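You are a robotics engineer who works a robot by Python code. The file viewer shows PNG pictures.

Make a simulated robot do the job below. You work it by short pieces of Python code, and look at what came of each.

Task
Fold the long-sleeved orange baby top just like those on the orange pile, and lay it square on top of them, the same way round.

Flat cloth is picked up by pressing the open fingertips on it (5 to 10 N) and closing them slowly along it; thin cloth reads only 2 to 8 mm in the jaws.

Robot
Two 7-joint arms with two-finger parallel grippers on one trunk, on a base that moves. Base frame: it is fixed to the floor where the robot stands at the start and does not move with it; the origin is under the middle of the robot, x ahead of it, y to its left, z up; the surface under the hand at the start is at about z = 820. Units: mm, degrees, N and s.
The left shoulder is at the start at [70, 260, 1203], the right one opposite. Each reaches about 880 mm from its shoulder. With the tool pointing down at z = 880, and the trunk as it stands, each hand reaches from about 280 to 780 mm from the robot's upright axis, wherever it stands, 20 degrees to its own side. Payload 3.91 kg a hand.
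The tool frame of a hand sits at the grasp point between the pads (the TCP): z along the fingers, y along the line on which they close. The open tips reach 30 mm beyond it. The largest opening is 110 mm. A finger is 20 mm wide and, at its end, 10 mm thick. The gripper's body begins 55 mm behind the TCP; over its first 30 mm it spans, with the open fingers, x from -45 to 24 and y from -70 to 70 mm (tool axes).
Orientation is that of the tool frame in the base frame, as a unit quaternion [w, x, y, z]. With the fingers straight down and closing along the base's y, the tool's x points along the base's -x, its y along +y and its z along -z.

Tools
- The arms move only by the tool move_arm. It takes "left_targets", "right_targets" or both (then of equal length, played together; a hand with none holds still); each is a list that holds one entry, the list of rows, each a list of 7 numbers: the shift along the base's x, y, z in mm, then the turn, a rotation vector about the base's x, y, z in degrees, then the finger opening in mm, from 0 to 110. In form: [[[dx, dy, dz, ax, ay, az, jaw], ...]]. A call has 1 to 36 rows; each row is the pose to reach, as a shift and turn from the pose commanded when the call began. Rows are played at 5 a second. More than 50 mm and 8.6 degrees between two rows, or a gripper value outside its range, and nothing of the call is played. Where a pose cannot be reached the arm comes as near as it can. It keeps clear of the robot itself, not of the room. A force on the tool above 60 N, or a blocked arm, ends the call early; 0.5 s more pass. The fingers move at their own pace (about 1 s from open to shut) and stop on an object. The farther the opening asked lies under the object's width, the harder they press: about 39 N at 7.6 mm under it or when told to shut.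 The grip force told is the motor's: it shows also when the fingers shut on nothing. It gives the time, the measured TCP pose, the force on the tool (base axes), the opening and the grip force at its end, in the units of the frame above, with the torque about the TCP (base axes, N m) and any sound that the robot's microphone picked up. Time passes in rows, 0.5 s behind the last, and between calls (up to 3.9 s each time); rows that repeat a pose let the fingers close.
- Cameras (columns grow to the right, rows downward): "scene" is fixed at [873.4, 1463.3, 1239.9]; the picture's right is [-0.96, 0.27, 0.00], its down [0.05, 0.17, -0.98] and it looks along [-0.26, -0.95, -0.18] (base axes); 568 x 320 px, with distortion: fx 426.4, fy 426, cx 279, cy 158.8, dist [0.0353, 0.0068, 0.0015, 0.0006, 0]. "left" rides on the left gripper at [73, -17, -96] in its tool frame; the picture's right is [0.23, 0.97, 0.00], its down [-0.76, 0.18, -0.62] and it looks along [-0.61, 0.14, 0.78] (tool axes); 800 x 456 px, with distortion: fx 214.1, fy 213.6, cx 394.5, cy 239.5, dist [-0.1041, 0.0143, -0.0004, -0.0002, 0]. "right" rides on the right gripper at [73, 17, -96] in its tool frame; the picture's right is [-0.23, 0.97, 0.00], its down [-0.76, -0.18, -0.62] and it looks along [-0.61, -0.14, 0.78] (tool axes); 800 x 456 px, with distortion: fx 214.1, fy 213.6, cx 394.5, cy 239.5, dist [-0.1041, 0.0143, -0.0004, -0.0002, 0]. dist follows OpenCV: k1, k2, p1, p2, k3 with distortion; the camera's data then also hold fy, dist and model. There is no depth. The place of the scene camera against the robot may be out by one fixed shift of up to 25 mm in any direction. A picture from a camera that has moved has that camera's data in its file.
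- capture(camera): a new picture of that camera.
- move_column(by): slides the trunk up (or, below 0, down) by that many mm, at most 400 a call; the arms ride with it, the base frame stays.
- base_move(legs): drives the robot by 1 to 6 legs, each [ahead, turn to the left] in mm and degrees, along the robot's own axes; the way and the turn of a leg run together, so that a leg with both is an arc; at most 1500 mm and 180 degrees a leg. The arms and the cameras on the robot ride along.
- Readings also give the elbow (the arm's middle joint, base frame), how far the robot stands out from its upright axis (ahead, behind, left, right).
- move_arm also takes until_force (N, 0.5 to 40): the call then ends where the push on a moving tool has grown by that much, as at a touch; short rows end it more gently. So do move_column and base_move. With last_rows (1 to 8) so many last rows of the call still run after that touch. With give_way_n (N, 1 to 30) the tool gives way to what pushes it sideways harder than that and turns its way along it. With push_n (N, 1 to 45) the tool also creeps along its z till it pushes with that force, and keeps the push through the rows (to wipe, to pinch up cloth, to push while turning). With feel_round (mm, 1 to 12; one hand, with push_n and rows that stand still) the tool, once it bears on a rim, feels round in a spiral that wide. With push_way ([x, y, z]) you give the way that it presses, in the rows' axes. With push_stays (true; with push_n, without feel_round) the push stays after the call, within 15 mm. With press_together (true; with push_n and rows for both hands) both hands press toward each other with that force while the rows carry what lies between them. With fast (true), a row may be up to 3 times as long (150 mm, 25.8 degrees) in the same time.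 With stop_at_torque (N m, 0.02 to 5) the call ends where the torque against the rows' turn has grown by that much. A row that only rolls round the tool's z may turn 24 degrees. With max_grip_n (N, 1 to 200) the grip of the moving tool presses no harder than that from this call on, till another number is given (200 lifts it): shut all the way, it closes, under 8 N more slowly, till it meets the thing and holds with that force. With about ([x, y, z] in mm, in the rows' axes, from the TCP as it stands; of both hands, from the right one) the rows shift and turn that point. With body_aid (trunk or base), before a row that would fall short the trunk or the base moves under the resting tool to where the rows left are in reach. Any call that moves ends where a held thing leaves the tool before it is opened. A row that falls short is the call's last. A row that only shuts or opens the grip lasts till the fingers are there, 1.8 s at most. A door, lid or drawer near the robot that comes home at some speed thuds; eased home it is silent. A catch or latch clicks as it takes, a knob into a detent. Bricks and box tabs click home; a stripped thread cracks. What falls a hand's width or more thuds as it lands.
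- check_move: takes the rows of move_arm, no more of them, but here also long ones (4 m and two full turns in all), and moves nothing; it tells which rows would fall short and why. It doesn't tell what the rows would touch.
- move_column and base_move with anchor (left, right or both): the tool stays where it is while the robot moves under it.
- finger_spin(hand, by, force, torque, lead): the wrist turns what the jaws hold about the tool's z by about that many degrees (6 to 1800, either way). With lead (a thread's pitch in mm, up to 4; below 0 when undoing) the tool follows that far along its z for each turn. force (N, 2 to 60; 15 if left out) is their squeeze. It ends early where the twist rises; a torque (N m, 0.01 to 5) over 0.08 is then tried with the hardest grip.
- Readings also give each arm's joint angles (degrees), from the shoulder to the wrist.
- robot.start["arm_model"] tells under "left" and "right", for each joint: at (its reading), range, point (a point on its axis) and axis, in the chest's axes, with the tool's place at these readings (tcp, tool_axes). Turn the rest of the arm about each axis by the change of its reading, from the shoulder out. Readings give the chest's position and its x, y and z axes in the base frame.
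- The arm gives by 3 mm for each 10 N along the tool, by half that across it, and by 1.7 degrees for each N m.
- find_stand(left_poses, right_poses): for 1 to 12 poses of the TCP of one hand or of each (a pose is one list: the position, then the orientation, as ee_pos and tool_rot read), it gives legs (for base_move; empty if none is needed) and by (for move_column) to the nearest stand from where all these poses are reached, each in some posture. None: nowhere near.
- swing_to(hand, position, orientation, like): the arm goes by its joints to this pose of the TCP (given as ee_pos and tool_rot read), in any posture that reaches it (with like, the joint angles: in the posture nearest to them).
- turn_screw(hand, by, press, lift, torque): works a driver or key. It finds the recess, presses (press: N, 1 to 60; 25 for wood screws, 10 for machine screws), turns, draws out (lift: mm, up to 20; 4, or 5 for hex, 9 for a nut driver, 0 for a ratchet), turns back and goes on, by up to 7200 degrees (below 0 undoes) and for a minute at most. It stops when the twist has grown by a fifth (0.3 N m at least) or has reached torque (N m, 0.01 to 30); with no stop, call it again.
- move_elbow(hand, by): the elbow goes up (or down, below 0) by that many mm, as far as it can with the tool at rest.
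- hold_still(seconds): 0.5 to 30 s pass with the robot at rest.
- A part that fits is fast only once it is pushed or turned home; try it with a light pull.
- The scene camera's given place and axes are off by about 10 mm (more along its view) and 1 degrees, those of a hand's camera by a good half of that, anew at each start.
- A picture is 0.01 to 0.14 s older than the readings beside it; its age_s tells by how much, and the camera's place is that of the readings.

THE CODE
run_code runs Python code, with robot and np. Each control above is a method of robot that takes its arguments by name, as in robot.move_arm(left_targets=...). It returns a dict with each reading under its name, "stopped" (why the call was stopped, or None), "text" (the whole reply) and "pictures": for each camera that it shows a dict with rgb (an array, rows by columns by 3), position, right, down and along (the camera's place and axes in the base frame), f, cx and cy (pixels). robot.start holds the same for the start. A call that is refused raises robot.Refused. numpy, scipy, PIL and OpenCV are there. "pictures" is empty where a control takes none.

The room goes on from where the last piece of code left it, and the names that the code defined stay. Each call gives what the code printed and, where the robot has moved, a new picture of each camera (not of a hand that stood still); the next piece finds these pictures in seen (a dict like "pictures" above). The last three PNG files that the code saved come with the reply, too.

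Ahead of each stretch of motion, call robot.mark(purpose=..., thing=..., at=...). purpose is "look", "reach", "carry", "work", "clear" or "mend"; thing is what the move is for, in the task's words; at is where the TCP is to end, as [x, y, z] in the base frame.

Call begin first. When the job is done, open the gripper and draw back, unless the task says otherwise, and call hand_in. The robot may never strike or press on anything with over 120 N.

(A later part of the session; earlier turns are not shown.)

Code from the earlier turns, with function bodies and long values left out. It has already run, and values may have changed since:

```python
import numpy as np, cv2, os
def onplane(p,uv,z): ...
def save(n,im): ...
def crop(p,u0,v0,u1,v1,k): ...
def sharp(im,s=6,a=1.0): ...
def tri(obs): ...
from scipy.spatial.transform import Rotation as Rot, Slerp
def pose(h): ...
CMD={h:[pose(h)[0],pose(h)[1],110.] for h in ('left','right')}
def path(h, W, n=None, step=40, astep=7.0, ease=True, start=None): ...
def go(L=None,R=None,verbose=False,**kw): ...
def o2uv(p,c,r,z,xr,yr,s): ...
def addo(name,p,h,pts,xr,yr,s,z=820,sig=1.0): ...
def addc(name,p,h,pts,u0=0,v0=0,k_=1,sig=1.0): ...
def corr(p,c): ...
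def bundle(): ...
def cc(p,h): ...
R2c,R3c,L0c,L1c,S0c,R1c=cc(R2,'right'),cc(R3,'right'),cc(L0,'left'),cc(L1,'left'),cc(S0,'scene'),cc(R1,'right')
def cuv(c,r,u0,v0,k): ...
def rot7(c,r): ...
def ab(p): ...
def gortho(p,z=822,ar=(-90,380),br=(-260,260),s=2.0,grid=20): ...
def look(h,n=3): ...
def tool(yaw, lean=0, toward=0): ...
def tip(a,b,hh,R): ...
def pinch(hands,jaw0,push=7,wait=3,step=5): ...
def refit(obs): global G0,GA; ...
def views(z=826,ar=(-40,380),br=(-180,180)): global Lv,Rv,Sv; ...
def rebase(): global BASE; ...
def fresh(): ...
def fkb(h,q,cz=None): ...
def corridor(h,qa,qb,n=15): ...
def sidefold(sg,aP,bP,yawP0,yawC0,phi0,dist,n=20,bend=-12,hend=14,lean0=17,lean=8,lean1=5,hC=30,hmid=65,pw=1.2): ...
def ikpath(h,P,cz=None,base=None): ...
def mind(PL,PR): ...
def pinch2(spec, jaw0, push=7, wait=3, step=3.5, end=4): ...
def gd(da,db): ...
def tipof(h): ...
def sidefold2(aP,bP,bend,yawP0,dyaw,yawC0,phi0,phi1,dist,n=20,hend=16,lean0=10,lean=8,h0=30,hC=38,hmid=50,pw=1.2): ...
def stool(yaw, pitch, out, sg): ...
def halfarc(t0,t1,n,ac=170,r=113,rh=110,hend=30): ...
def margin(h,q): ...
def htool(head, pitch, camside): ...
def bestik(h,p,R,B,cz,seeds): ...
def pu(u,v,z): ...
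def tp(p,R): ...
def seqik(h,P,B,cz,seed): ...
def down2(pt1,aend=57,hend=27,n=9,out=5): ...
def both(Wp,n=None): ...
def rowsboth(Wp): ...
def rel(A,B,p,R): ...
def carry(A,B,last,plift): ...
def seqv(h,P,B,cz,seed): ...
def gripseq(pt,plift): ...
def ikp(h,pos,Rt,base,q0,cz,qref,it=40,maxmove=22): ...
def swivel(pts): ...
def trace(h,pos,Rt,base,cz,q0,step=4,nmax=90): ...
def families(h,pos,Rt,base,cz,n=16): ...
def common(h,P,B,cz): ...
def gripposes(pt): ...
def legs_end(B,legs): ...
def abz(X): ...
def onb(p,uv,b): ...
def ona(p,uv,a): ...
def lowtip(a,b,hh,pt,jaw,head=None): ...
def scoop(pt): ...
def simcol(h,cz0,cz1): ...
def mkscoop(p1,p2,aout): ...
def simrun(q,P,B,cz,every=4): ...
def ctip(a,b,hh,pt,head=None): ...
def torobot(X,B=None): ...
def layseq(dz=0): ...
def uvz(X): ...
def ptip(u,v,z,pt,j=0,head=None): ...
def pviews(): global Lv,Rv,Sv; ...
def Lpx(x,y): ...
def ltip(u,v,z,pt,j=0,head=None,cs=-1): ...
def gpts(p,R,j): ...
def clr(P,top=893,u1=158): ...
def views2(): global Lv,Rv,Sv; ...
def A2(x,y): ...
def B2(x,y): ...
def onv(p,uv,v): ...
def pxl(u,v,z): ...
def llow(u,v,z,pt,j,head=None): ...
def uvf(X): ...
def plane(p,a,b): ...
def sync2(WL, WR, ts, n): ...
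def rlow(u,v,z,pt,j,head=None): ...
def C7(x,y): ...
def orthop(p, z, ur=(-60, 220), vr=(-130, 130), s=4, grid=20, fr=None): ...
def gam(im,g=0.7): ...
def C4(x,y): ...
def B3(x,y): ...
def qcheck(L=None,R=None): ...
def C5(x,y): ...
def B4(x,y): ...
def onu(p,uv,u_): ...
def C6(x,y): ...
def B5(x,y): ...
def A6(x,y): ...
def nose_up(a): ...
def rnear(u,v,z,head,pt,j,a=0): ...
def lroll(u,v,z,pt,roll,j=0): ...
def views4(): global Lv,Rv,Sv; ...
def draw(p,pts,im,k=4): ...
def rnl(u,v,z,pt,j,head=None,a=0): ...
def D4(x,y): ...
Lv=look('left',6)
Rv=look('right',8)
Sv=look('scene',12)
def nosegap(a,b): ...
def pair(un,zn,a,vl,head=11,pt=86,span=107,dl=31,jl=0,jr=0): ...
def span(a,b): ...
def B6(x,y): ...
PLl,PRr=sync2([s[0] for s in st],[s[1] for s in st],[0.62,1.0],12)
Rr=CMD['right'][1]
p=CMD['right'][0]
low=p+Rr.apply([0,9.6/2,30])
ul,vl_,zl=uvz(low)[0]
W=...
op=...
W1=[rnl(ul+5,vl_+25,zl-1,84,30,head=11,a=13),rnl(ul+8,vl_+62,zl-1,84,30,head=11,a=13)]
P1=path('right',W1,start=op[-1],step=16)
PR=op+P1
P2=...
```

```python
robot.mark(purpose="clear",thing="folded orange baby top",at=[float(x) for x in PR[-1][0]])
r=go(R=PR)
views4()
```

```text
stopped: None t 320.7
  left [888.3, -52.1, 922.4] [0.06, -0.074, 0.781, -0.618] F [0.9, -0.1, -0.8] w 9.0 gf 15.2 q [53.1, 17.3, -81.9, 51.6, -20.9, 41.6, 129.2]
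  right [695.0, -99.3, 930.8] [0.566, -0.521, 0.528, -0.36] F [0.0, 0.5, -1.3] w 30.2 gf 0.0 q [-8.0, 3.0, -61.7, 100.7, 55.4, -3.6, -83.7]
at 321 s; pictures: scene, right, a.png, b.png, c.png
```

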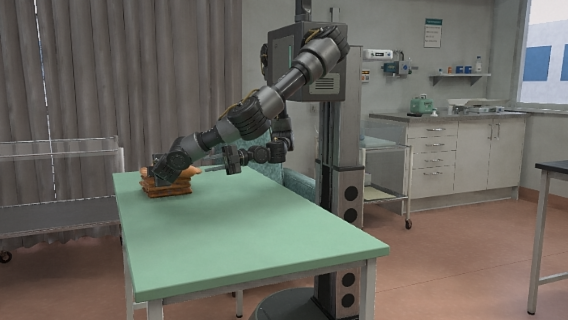

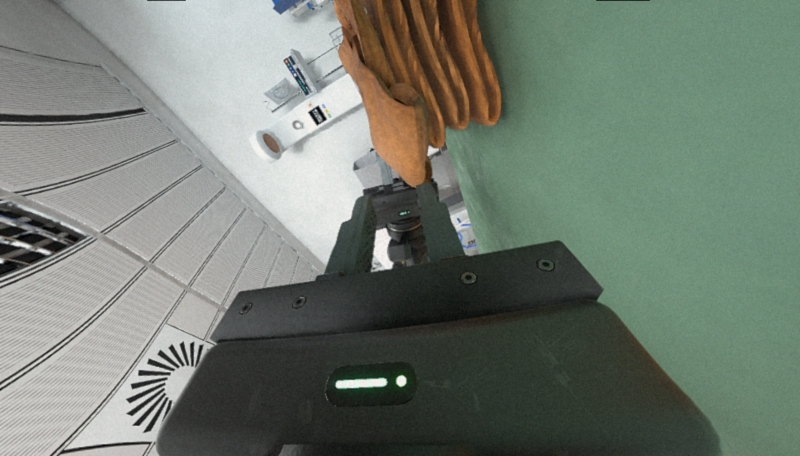

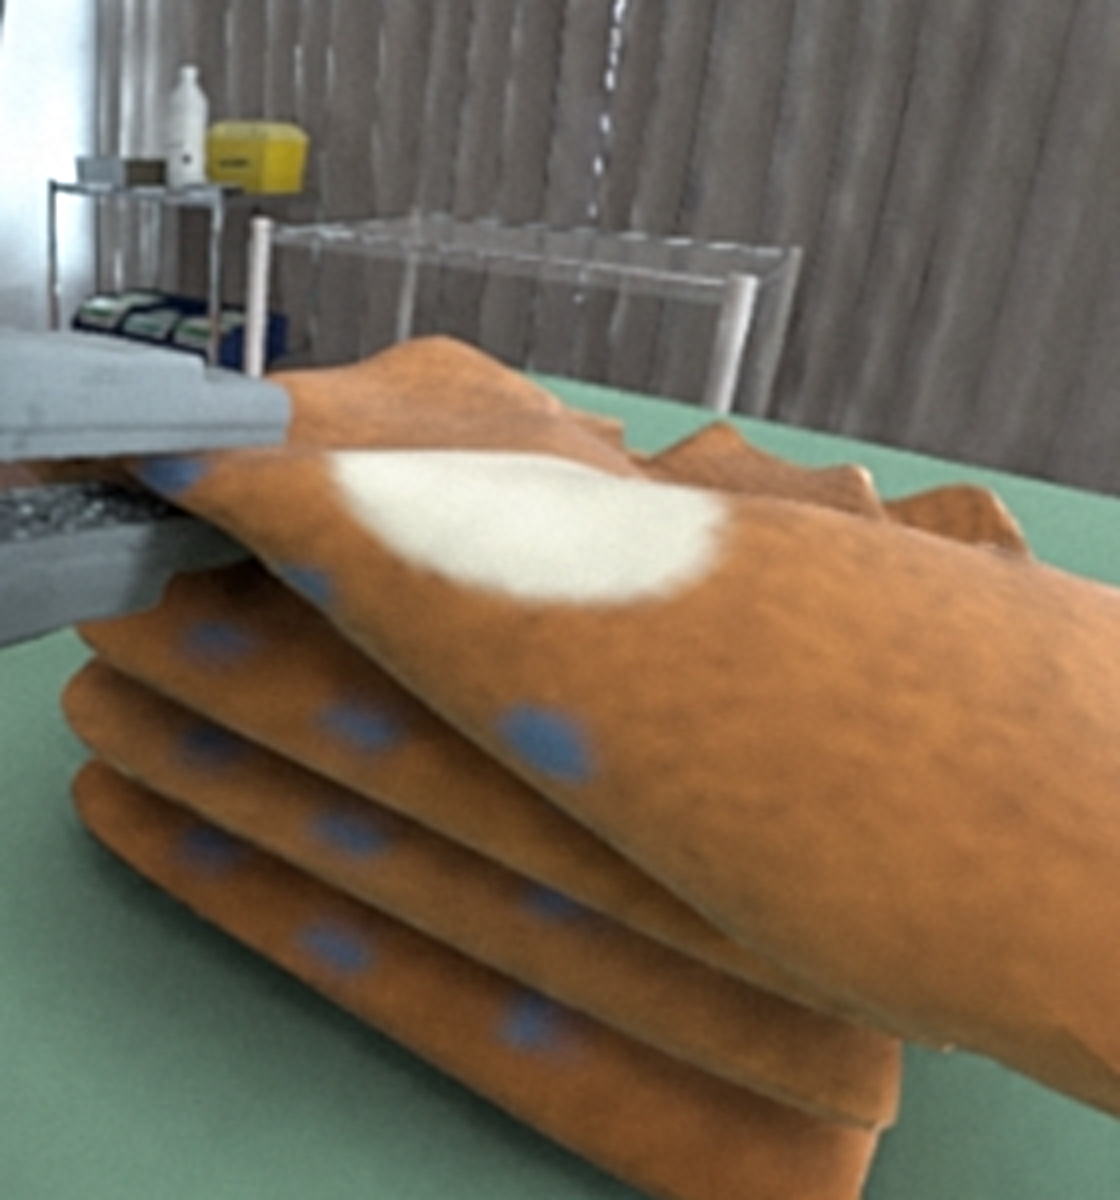

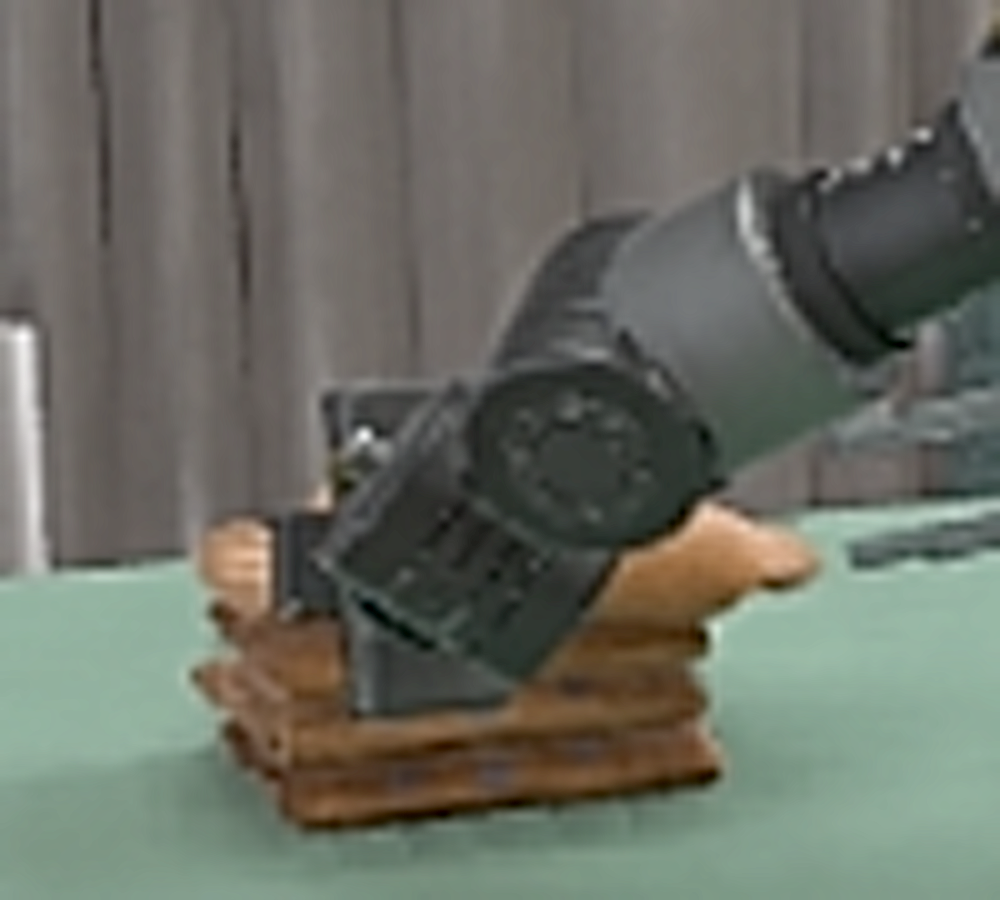

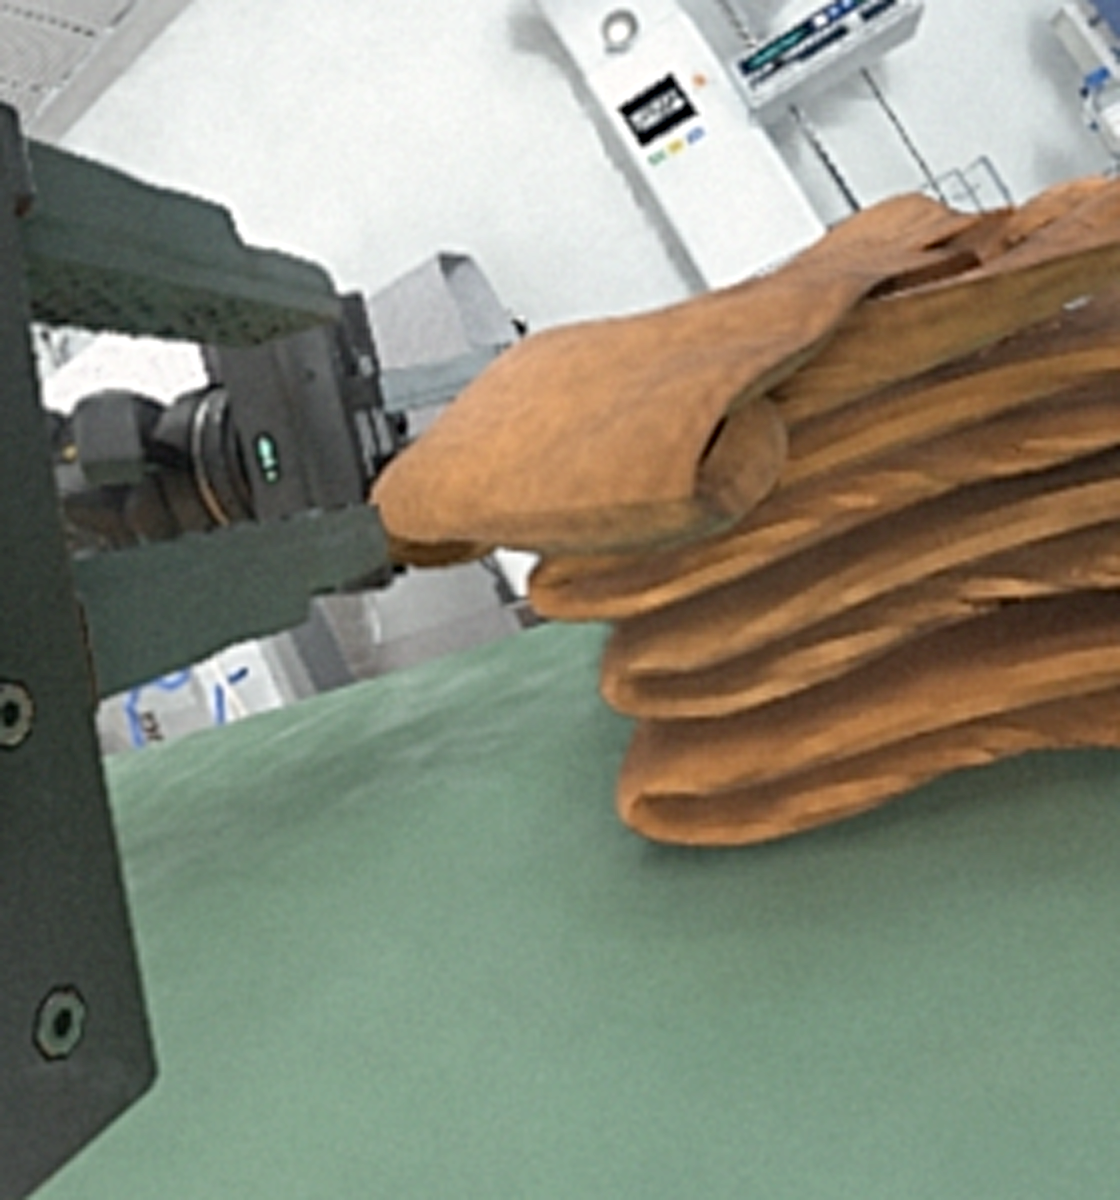

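```python
W2=[rnear(80,150,965,35,70,40,5),rnear(20,90,990,70,40,50,0),ptip(62,30,985,4,60)]
P2=path('right',W2,step=40,astep=8); print(len(P2)); t=qcheck(R=P2); print(t)
if 'short' not in t:
    robot.mark(purpose="look",thing="folded orange baby top on the pile",at=[float(x) for x in P2[-1][0]])
    r=go(R=P2)
    views4()
    save('a.png',orthop(Rv,905)); save('c.png',sharp(crop(Rv,200,0,600,300,3),5,0.6))
```

```text
21
every row is in reach
stopped: None t 325.5
  left [888.4, -52.2, 922.1] [0.06, -0.074, 0.781, -0.618] F [0.9, -0.4, -0.7] w 9.0 gf 14.5 q [53.0, 17.3, -81.9, 51.5, -20.9, 41.7, 129.2]
  right [830.9, -171.9, 1015.0] [-0.035, 0.995, 0.096, -0.004] F [-0.4, 0.4, -1.1] w 58.0 gf 0.1 q [90.6, 14.8, -104.8, 89.3, -71.6, 2.3, -20.8]
at 325 s; pictures: scene, right, b.png, a.png, c.png
```

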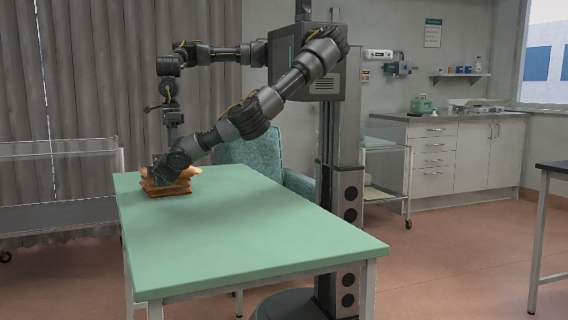

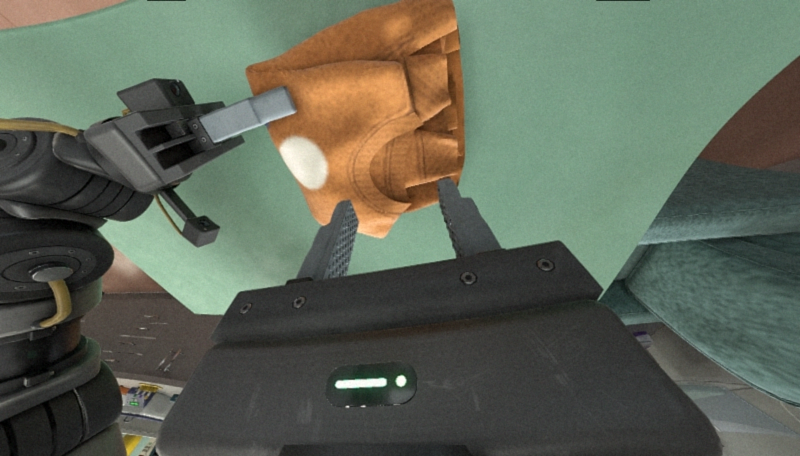

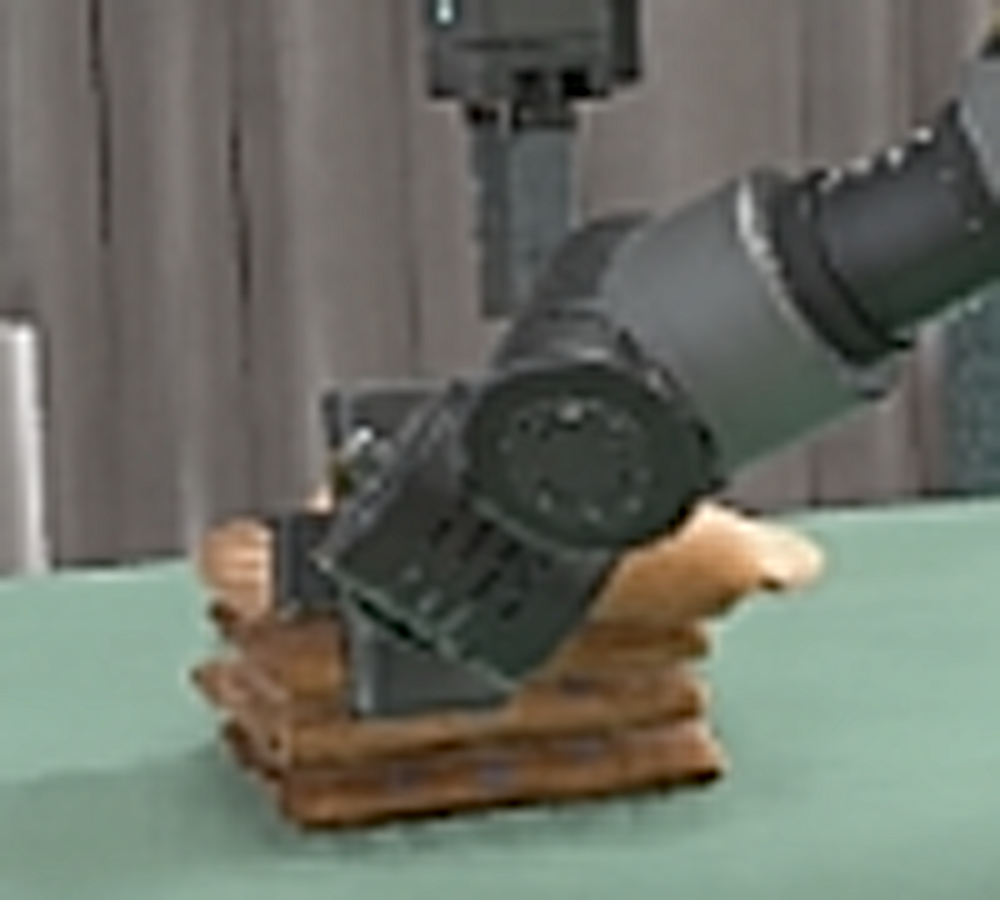

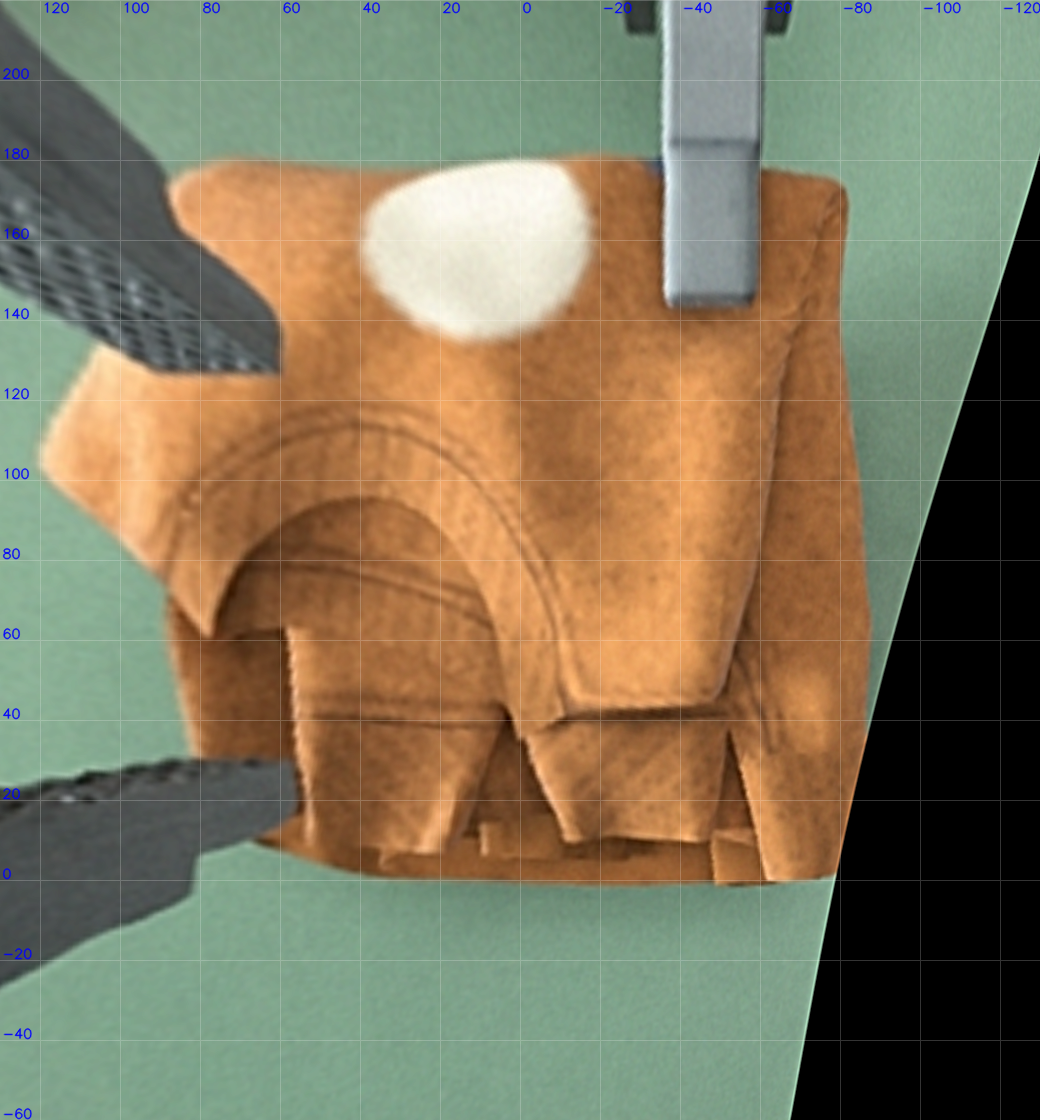

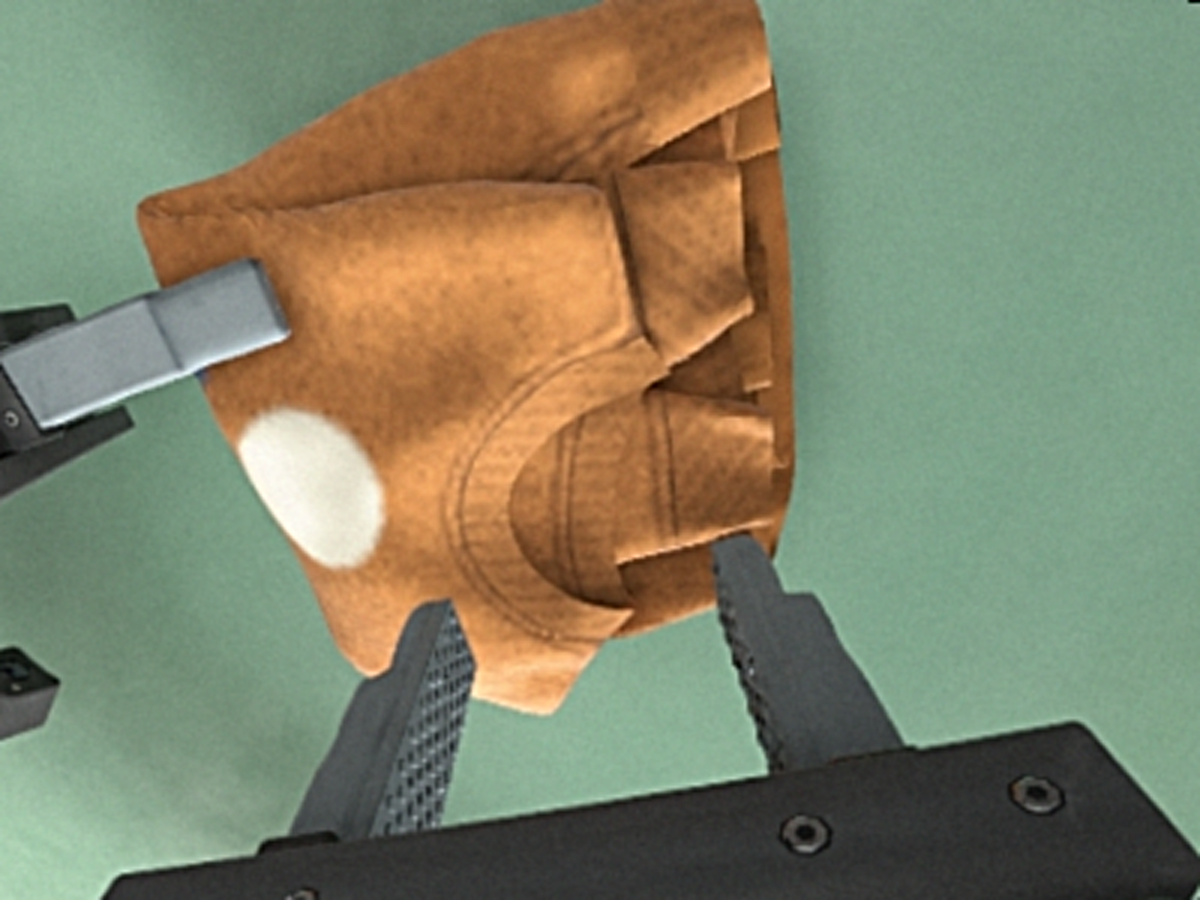

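```python
Rtop=Rv; Ltop=Lv; Stop=Sv
print(uvz(np.array(Rv['position'])),uvz(np.array(Lv['position'])))
save('a.png',gam(sharp(crop(Lv,330,0,630,300,4),5,0.6),0.9))
save('c.png',sharp(crop(Rv,290,100,480,250,6),7,0.6))
```

```text
[[  37.  -39. 1113.]] [[257.  33. 970.]]
at 325 s; pictures: a.png, c.png
```

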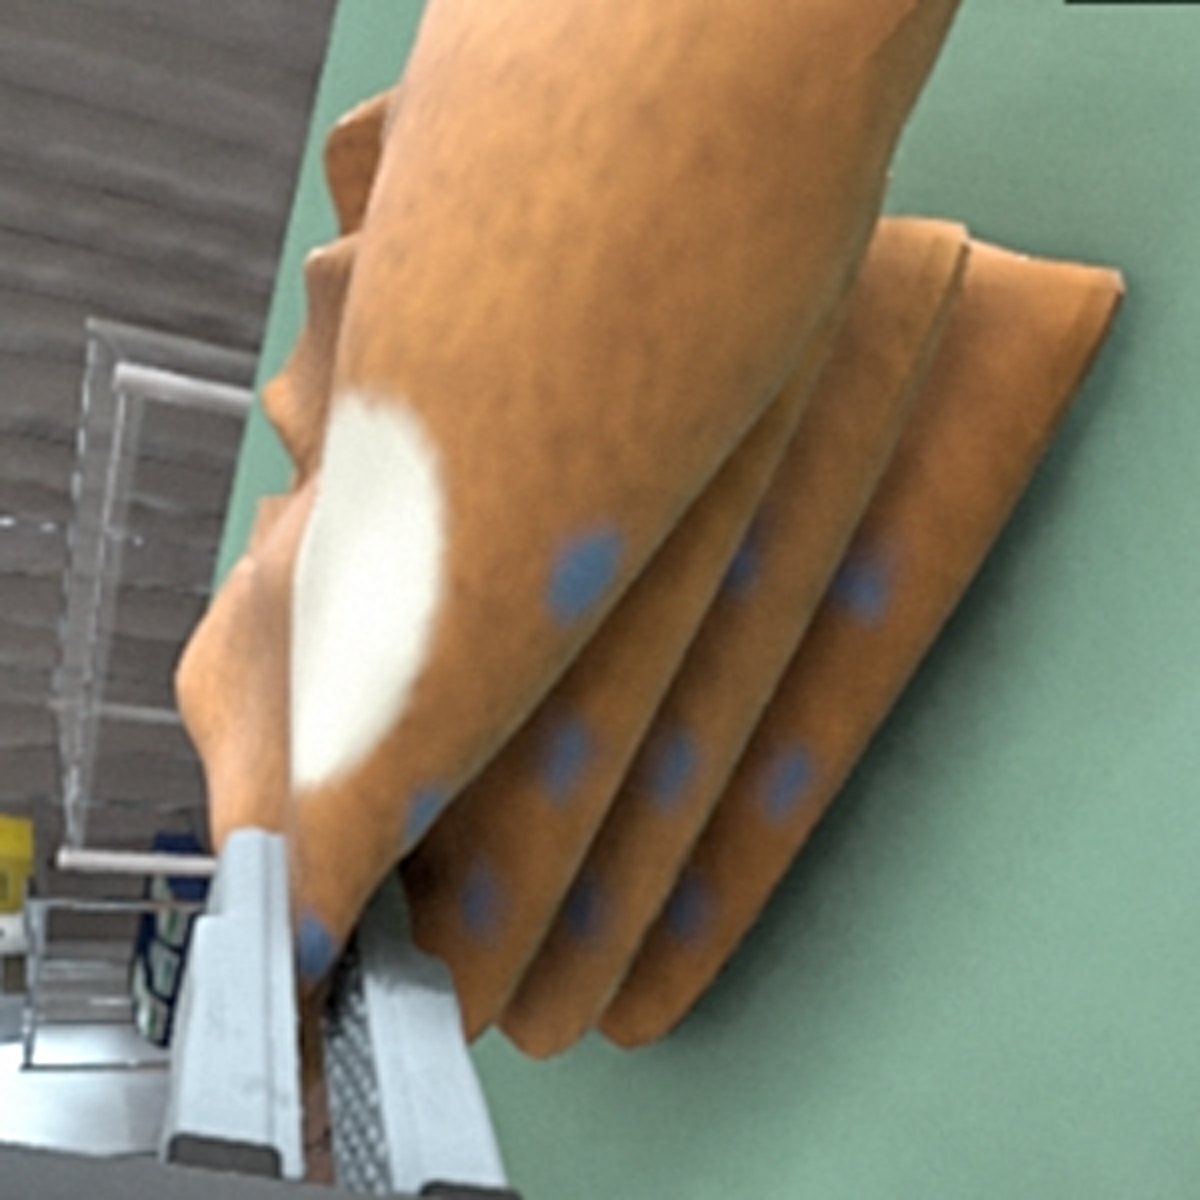

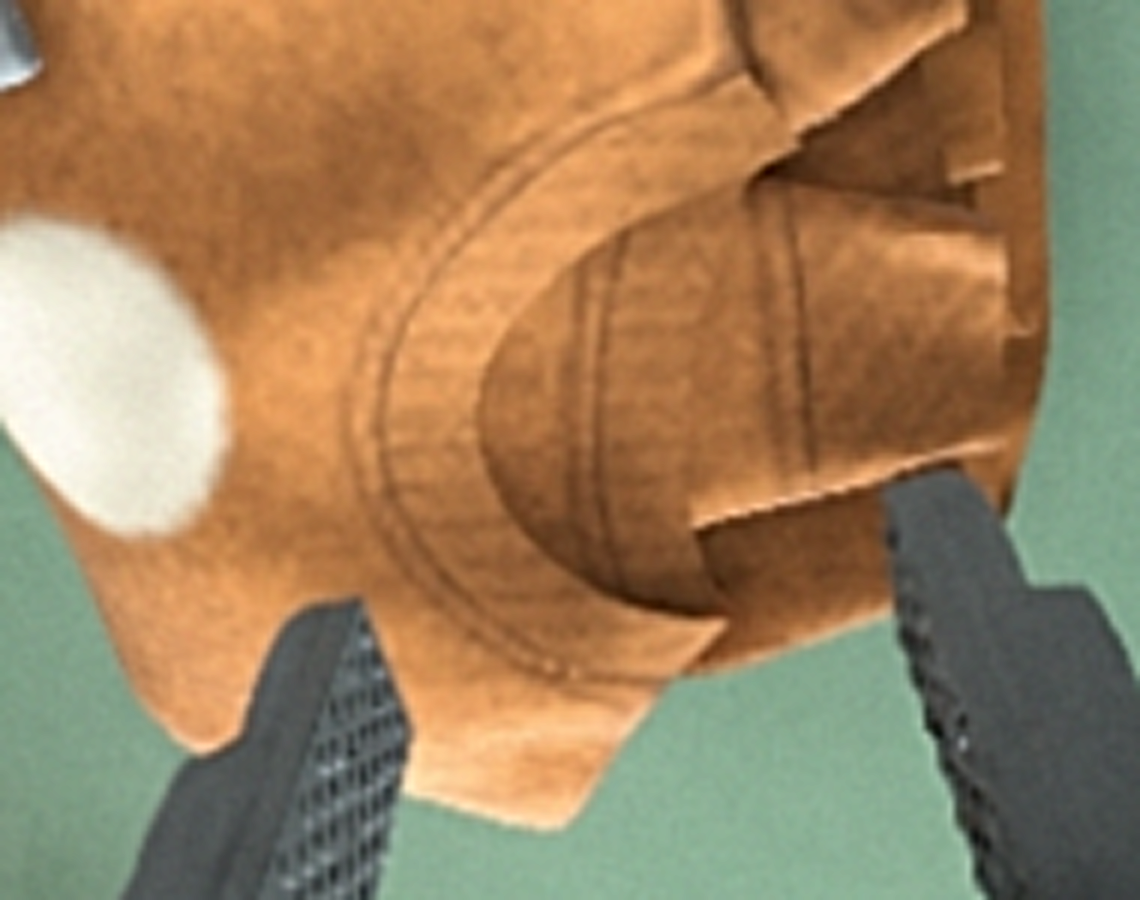

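```python
T=lambda x,y: cuv(x,y,290,100,6)
X,e=tri([(Rtop,T(560,828)),(Stop,B5(820,562))]); print('near shoulder',uvz(X),e)
X,e=tri([(Rtop,T(200,752)),(Stop,B5(765,585))]); print('near fold corner?',uvz(X),e)
X,e=tri([(Rtop,T(200,752)),(Stop,B5(705,505))]); print('near fold corner??',uvz(X),e)
X,e=tri([(Rtop,T(100,375)),(Ltop,cuv(360,590,330,0,4))]); print('patch',uvz(X),e)
for z in (900,910,920,930):
    print(z,[uvz(onplane(Rtop,[T(*q)],z))[0].tolist() for q in ((560,828),(405,795),(725,622),(672,682),(200,752),(800,140),(695,530))])
C3=lambda x,y: cuv(x,y,200,0,3)
Lq=lambda x,y: cuv(x,y,330,0,4)
for name,a,bs in (('far shoulder',C3(600,187),[Lq(180,680),Lq(255,545)]),('far collar tip',C3(668,375),[Lq(262,498),Lq(265,400)]),('near collar tip',C3(632,610),[Lq(310,255),Lq(327,150)]),('cuff',C3(752,310),[Lq(262,498),Lq(265,400)]),('cuff2',C3(770,410),[Lq(265,400),Lq(310,255)])):
    for b in bs:
        X,e=tri([(Rtop,a),(Ltop,b)]); print(name,uvz(X),e)
```

```text
near shoulder [[107. 126. 893.]] [array([-0.1, -2.1]), array([ 0.6, -0.5])]
near fold corner? [[175.  86. 901.]] [array([-0.2, -2.3]), array([ 0.7, -0.5])]
near fold corner?? [[157.  70. 928.]] [array([-0.2, -2.4]), array([ 0.6, -0.4])]
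patch [[146.   6. 923.]] [array([0.4, 0.6]), array([-0.1,  1.3])]
900 [[106.0, 124.0, 900.0], [136.0, 109.0, 900.0], [62.0, 81.0, 900.0], [74.0, 92.0, 900.0], [176.0, 90.0, 900.0], [35.0, 1.0, 900.0], [64.0, 61.0, 900.0]]
910 [[103.0, 116.0, 910.0], [132.0, 102.0, 910.0], [61.0, 75.0, 910.0], [73.0, 86.0, 910.0], [170.0, 84.0, 910.0], [35.0, -1.0, 910.0], [62.0, 56.0, 910.0]]
920 [[99.0, 109.0, 920.0], [127.0, 95.0, 920.0], [59.0, 70.0, 920.0], [71.0, 80.0, 920.0], [163.0, 78.0, 920.0], [35.0, -3.0, 920.0], [61.0, 52.0, 920.0]]
930 [[96.0, 101.0, 930.0], [122.0, 89.0, 930.0], [58.0, 64.0, 930.0], [69.0, 74.0, 930.0], [157.0, 72.0, 930.0], [35.0, -5.0, 930.0], [60.0, 47.0, 930.0]]
far shoulder [[ 44. -48. 923.]] [array([0.6, 1. ]), array([-0.1,  0.7])]
far shoulder [[ 42. -31. 910.]] [array([ 9.3, 25.2]), array([-4.1, 19.1])]
far collar tip [[ 36.  -1. 910.]] [array([-0.3, -0.8]), array([ 0. , -0.7])]
far collar tip [[ 35.  10. 911.]] [array([ 3. , 11.7]), array([-0.1, 11.7])]
near collar tip [[ 59.  57. 922.]] [array([-2.2, -9.9]), array([ -3.4, -14.7])]
near collar tip [[ 60.  67. 919.]] [array([-0.3, -2.2]), array([-0.7, -3.5])]
cuff [[  9.  -8. 901.]] [array([1. , 3.4]), array([-0.1,  2.8])]
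cuff [[  8.   3. 904.]] [array([ 3.5, 18. ]), array([-0.8, 15.4])]
cuff2 [[  7.  17. 906.]] [array([0.2, 1. ]), array([0.1, 0.9])]
cuff2 [[  6.  36. 898.]] [array([ 1.8, 18. ]), array([ 0.1, 19.2])]
at 325 s; pictures: none, as the robot has not moved
```

```python
print({k:(v if k!='rgb' else None) for k,v in Rtop.items()})
def recam(pic,h,pos,q):
    p0,R0=pose(h)[0],pose(h)[1]
    R1=Rot.from_quat([q[1],q[2],q[3],q[0]]); D=R1*R0.inv()
    o=dict(pic); o['position']=np.array(pos)+D.apply(np.array(pic['position'])-p0)
    for k in ('right','down','along'): o[k]=D.apply(np.array(pic[k]))
    return o
Rside=recam(Rtop,'right',[695.0,-99.3,930.8],[0.566,-0.521,0.528,-0.36])
print(uvz(Rside['position']))
for name,a,bs in (('near shoulder',T(560,828),[(697,490),(720,420),(740,525)]),('near fold corner',T(200,752),[(375,500),(400,555),(480,365)]),('near collar tip',T(725,622),[(975,255),(1010,208),(870,295)]),('collar seam',T(672,682),[(900,272),(860,300)])):
    for b in bs:
        X,e=tri([(Rtop,a),(Rside,A2(*b))]); print(name,b,uvz(X),e)
```

```text
{'position': array([ 903.07811891, -180.98427806, 1112.89382468]), 'right': array([-0.03663389, -0.9969457 , -0.06858737]), 'down': array([-0.77147669, -0.01538614,  0.6362048 ]), 'along': array([-0.63532654,  0.07620204, -0.76844247]), 'f': 214.1, 'cx': 394.5, 'cy': 239.5, 'fy': 213.6, 'dist': array([-0.1041,  0.0143, -0.0004, -0.0002,  0.    ]), 'model': 'radial', 'age_s': 0.034, 'rgb': None}
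[[ 91. 250. 910.]]
near shoulder (697, 490) [[108. 128. 895.]] [array([-0.3,  0.1]), array([-0. , -0.9])]
near shoulder (720, 420) [[104. 122. 902.]] [array([ 1. , -0.4]), array([0.3, 2.9])]
near shoulder (740, 525) [[107. 131. 890.]] [array([ 1.3, -0.5]), array([0.2, 4.1])]
near fold corner (375, 500) [[170.  84. 911.]] [array([-0.3,  0.3]), array([ 0.2, -0.6])]
near fold corner (400, 555) [[172.  87. 901.]] [array([ 1.9, -1.9]), array([-1.1,  4. ])]
near fold corner (480, 365) [[148.  67. 932.]] [array([ 4.6, -4.3]), array([-1.6,  7.7])]
near collar tip (975, 255) [[ 62.  78. 905.]] [array([-0.3,  0. ]), array([-0.3, -0.7])]
near collar tip (1010, 208) [[ 58.  76. 909.]] [array([2.9, 0.1]), array([2.8, 5.5])]
near collar tip (870, 295) [[ 69.  77. 906.]] [array([-7.2,  0.9]), array([ -5.5, -13.3])]
collar seam (900, 272) [[ 73.  87. 908.]] [array([0.1, 0. ]), array([0.1, 0.1])]
collar seam (860, 300) [[ 76.  88. 906.]] [array([-2.7,  0.4]), array([-1.9, -5.5])]
at 325 s; pictures: none, as the robot has not moved
```

```python
pics={k:v for k,v in list(globals().items()) if isinstance(v,dict) and 'rgb' in v and 'position' in v}
ims=[]
for k,v in pics.items():
    print(k,v['rgb'].shape,np.round(v['position']))
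    if v['rgb'].shape[1]==800:
        im=cv2.resize(np.ascontiguousarray(v['rgb']).astype(np.uint8),(266,152),interpolation=cv2.INTER_AREA); cv2.putText(im,k,(4,16),0,0.6,(255,0,0),2); ims.append(im)
while len(ims)%6: ims.append(np.zeros_like(ims[0]))
M=np.vstack([np.hstack(ims[i:i+6]) for i in range(0,len(ims),6)])
save('a.png',M); print(M.shape)
```

```text
L0 (456, 800, 3) [ 400.  312. 1241.]
S0 (320, 568, 3) [ 872. 1467. 1237.]
R0 (456, 800, 3) [ 306.  -58. 1160.]
R1 (456, 800, 3) [ 506.   42. 1160.]
L1 (456, 800, 3) [ 506.  422. 1242.]
R2 (456, 800, 3) [613. -94. 985.]
R3 (456, 800, 3) [ 864. -285. 1035.]
R2c (456, 800, 3) [614. -94. 989.]
R3c (456, 800, 3) [ 862. -283. 1039.]
L0c (456, 800, 3) [ 391.  303. 1245.]
L1c (456, 800, 3) [ 499.  412. 1246.]
S0c (320, 568, 3) [ 872. 1467. 1237.]
R1c (456, 800, 3) [ 509.   42. 1164.]
R4 (456, 800, 3) [ 648. -202.  969.]
L2 (456, 800, 3) [ 501.  414. 1245.]
L3 (456, 800, 3) [ 502.  414. 1245.]
S3 (320, 568, 3) [ 872. 1467. 1237.]
R5 (456, 800, 3) [ 626.  170. 1092.]
Lv (456, 800, 3) [791.  21. 970.]
Sv (320, 568, 3) [ 872. 1467. 1237.]
Rv (456, 800, 3) [ 903. -181. 1113.]
R6 (456, 800, 3) [158.  46. 799.]
Lprev (456, 800, 3) [ 715.  223. 1013.]
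Rprev (456, 800, 3) [ 954. -314.  912.]
Sprev (320, 568, 3) [ 872. 1467. 1237.]
R0v (456, 800, 3) [ 981. -442.  948.]
Rlow (456, 800, 3) [ 981. -442.  948.]
Llow (456, 800, 3) [747.  11. 958.]
Slow (320, 568, 3) [ 872. 1467. 1237.]
Rtop (456, 800, 3) [ 903. -181. 1113.]
Ltop (456, 800, 3) [791.  21. 970.]
Stop (320, 568, 3) [ 872. 1467. 1237.]
Rside (456, 800, 3) [ 609. -183.  910.]
(760, 1596, 3)
at 325 s; pictures: a.png
```

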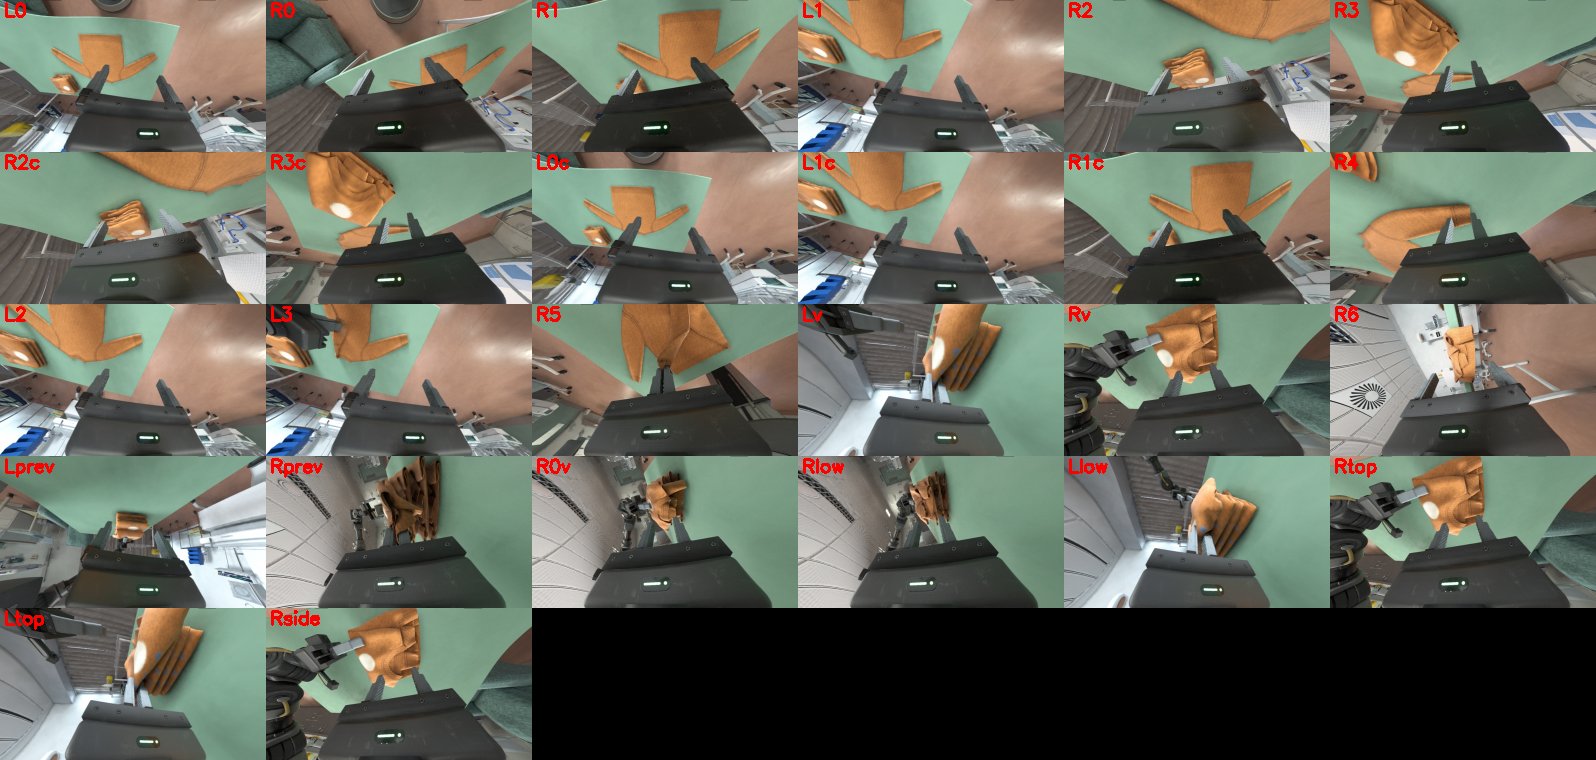

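```python
save('a.png',orthop(R3c,885,ur=(-40,200),vr=(-140,140)))
save('b.png',orthop(Rtop,912,ur=(-40,200),vr=(-140,140)))
save('c.png',sharp(crop(R1c,220,10,720,260,3),5,0.6))
```

```text
at 325 s; pictures: a.png, b.png, c.png
```

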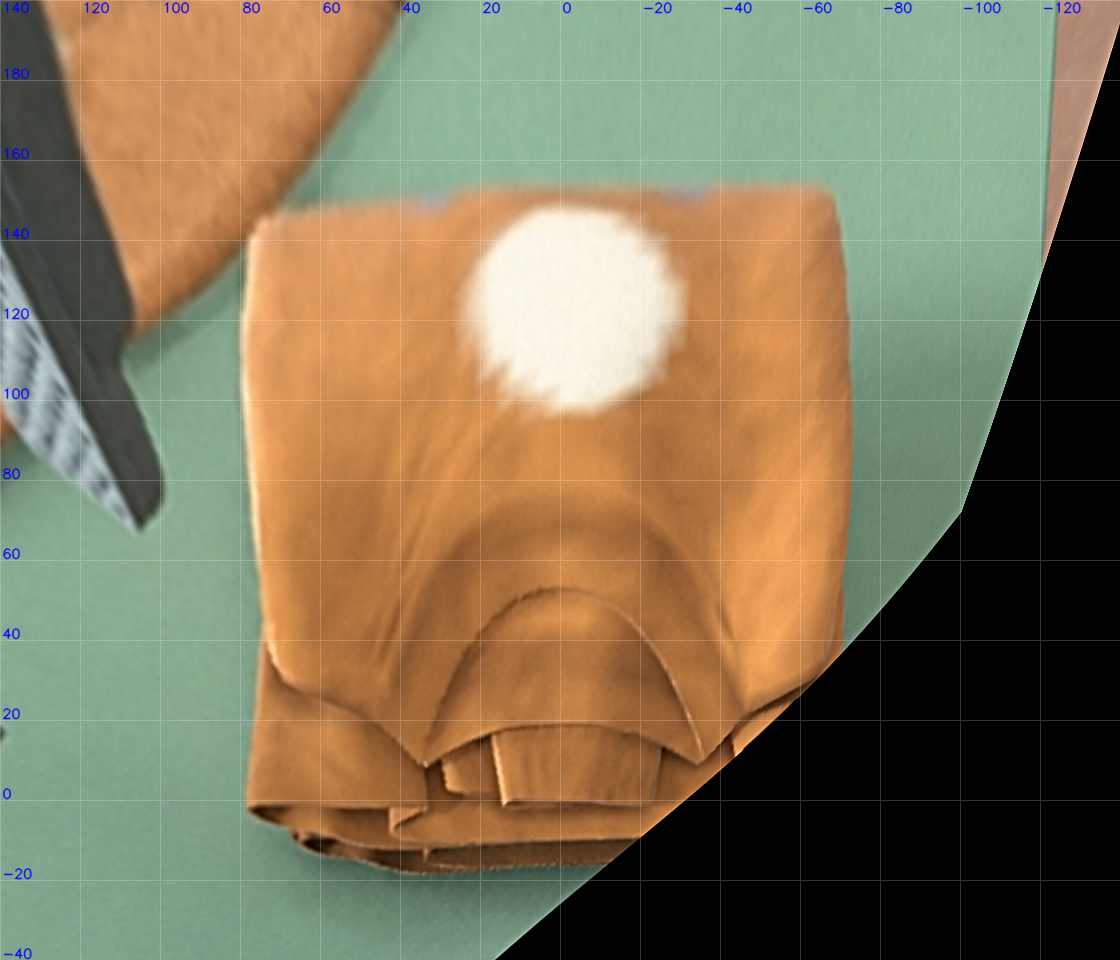

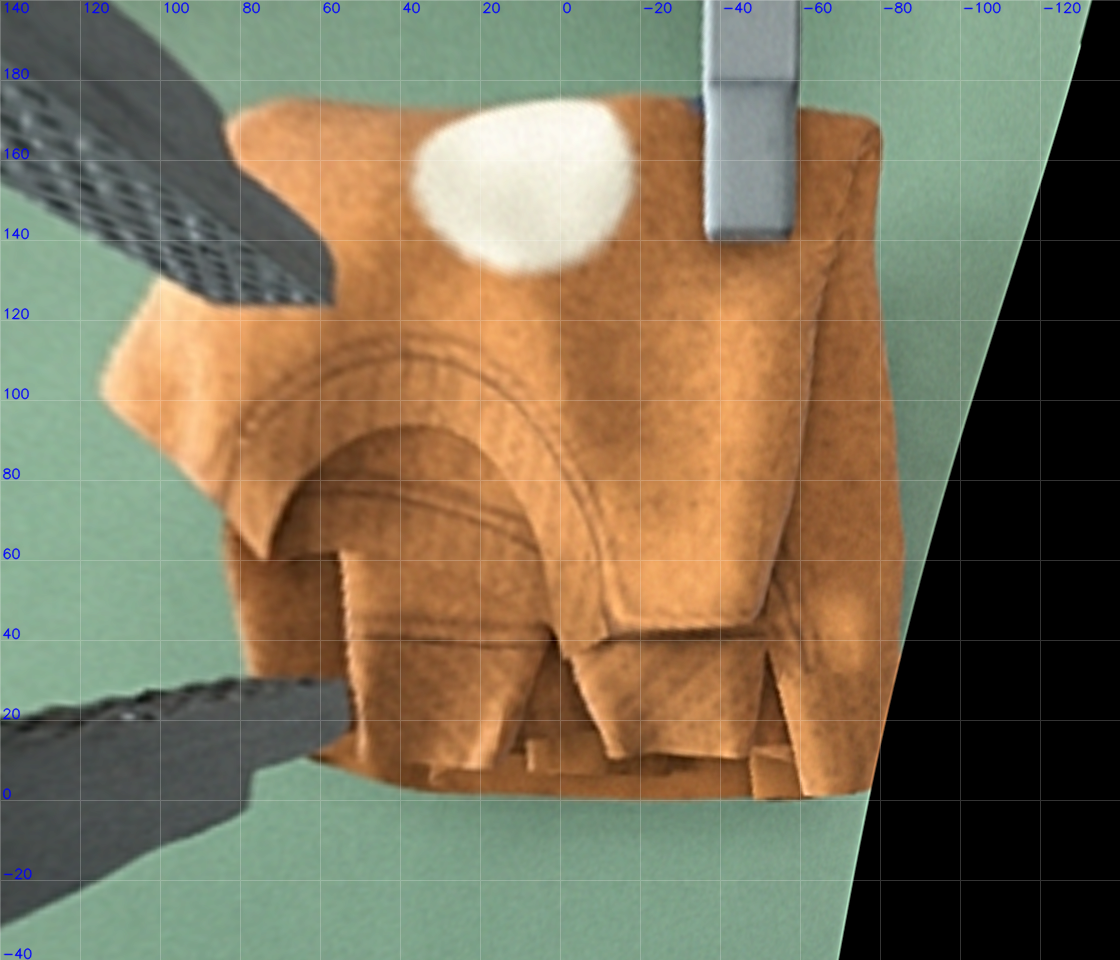

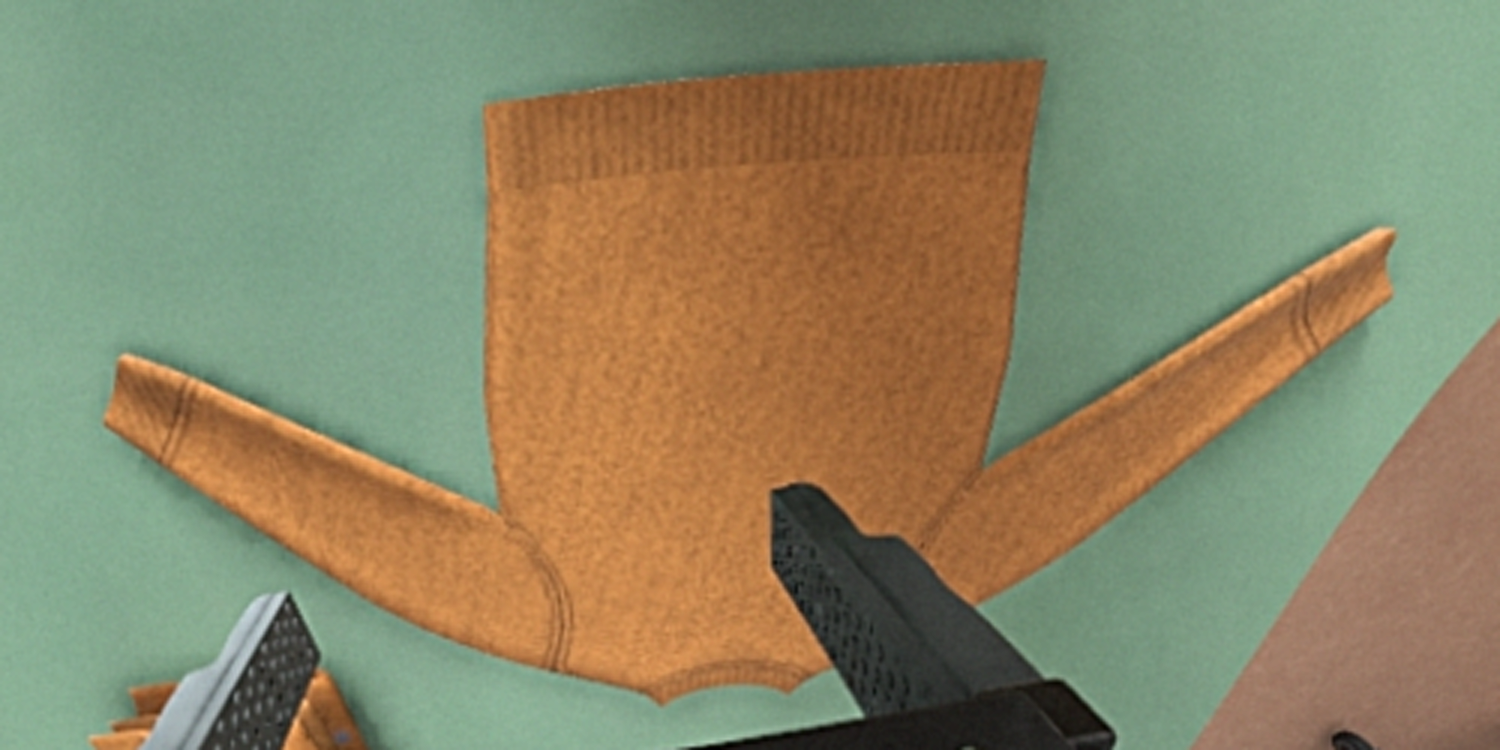

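```python
HH=-7
W=[rnear(30,100,990,65,40,50,0),rnear(95,170,950,20,72,45,0),rnl(126,152,883,85,45,head=HH),rnl(110,103,882,85,45,head=HH)]
PR=path('right',W,step=38,astep=8); print(len(PR)); print(qcheck(R=PR)); print(clr(PR))
print([uvz(p+R.apply([0,j/2,30]))[0].tolist() for p,R,j in PR[-10:]])
st=path('right',[rnl(107,94,900,85,45,head=HH),rnl(104,86,914,85,45,head=HH),rnl(98,67,920,85,45,head=HH),rnl(75,55,926,85,0,head=2),rnl(50,47,925,85,0,head=11)],start=PR[-1],n=7)
print(qcheck(R=(PR+st)[::1][:36]))
```

```text
24
every row is in reach
[(89, 163), (88, 162), (86, 160), (84, 158), (81, 155), (78, 152), (77, 151), (77, 149), (78, 149), (81, 146), (83, 141), (89, 135), (94, 127), (99, 119), (101, 109), (100, 94), (93, 77), (83, 57), (75, 37), (68, 25), (56, 24), (35, 23), (21, 23), (17, 23)]
[[81.0, 177.0, 939.0], [92.0, 178.0, 930.0], [101.0, 173.0, 920.0], [113.0, 167.0, 905.0], [123.0, 160.0, 890.0], [127.0, 154.0, 883.0], [123.0, 142.0, 882.0], [117.0, 121.0, 882.0], [112.0, 107.0, 882.0], [110.0, 103.0, 882.0]]
every row is in reach
at 325 s; pictures: scene
```

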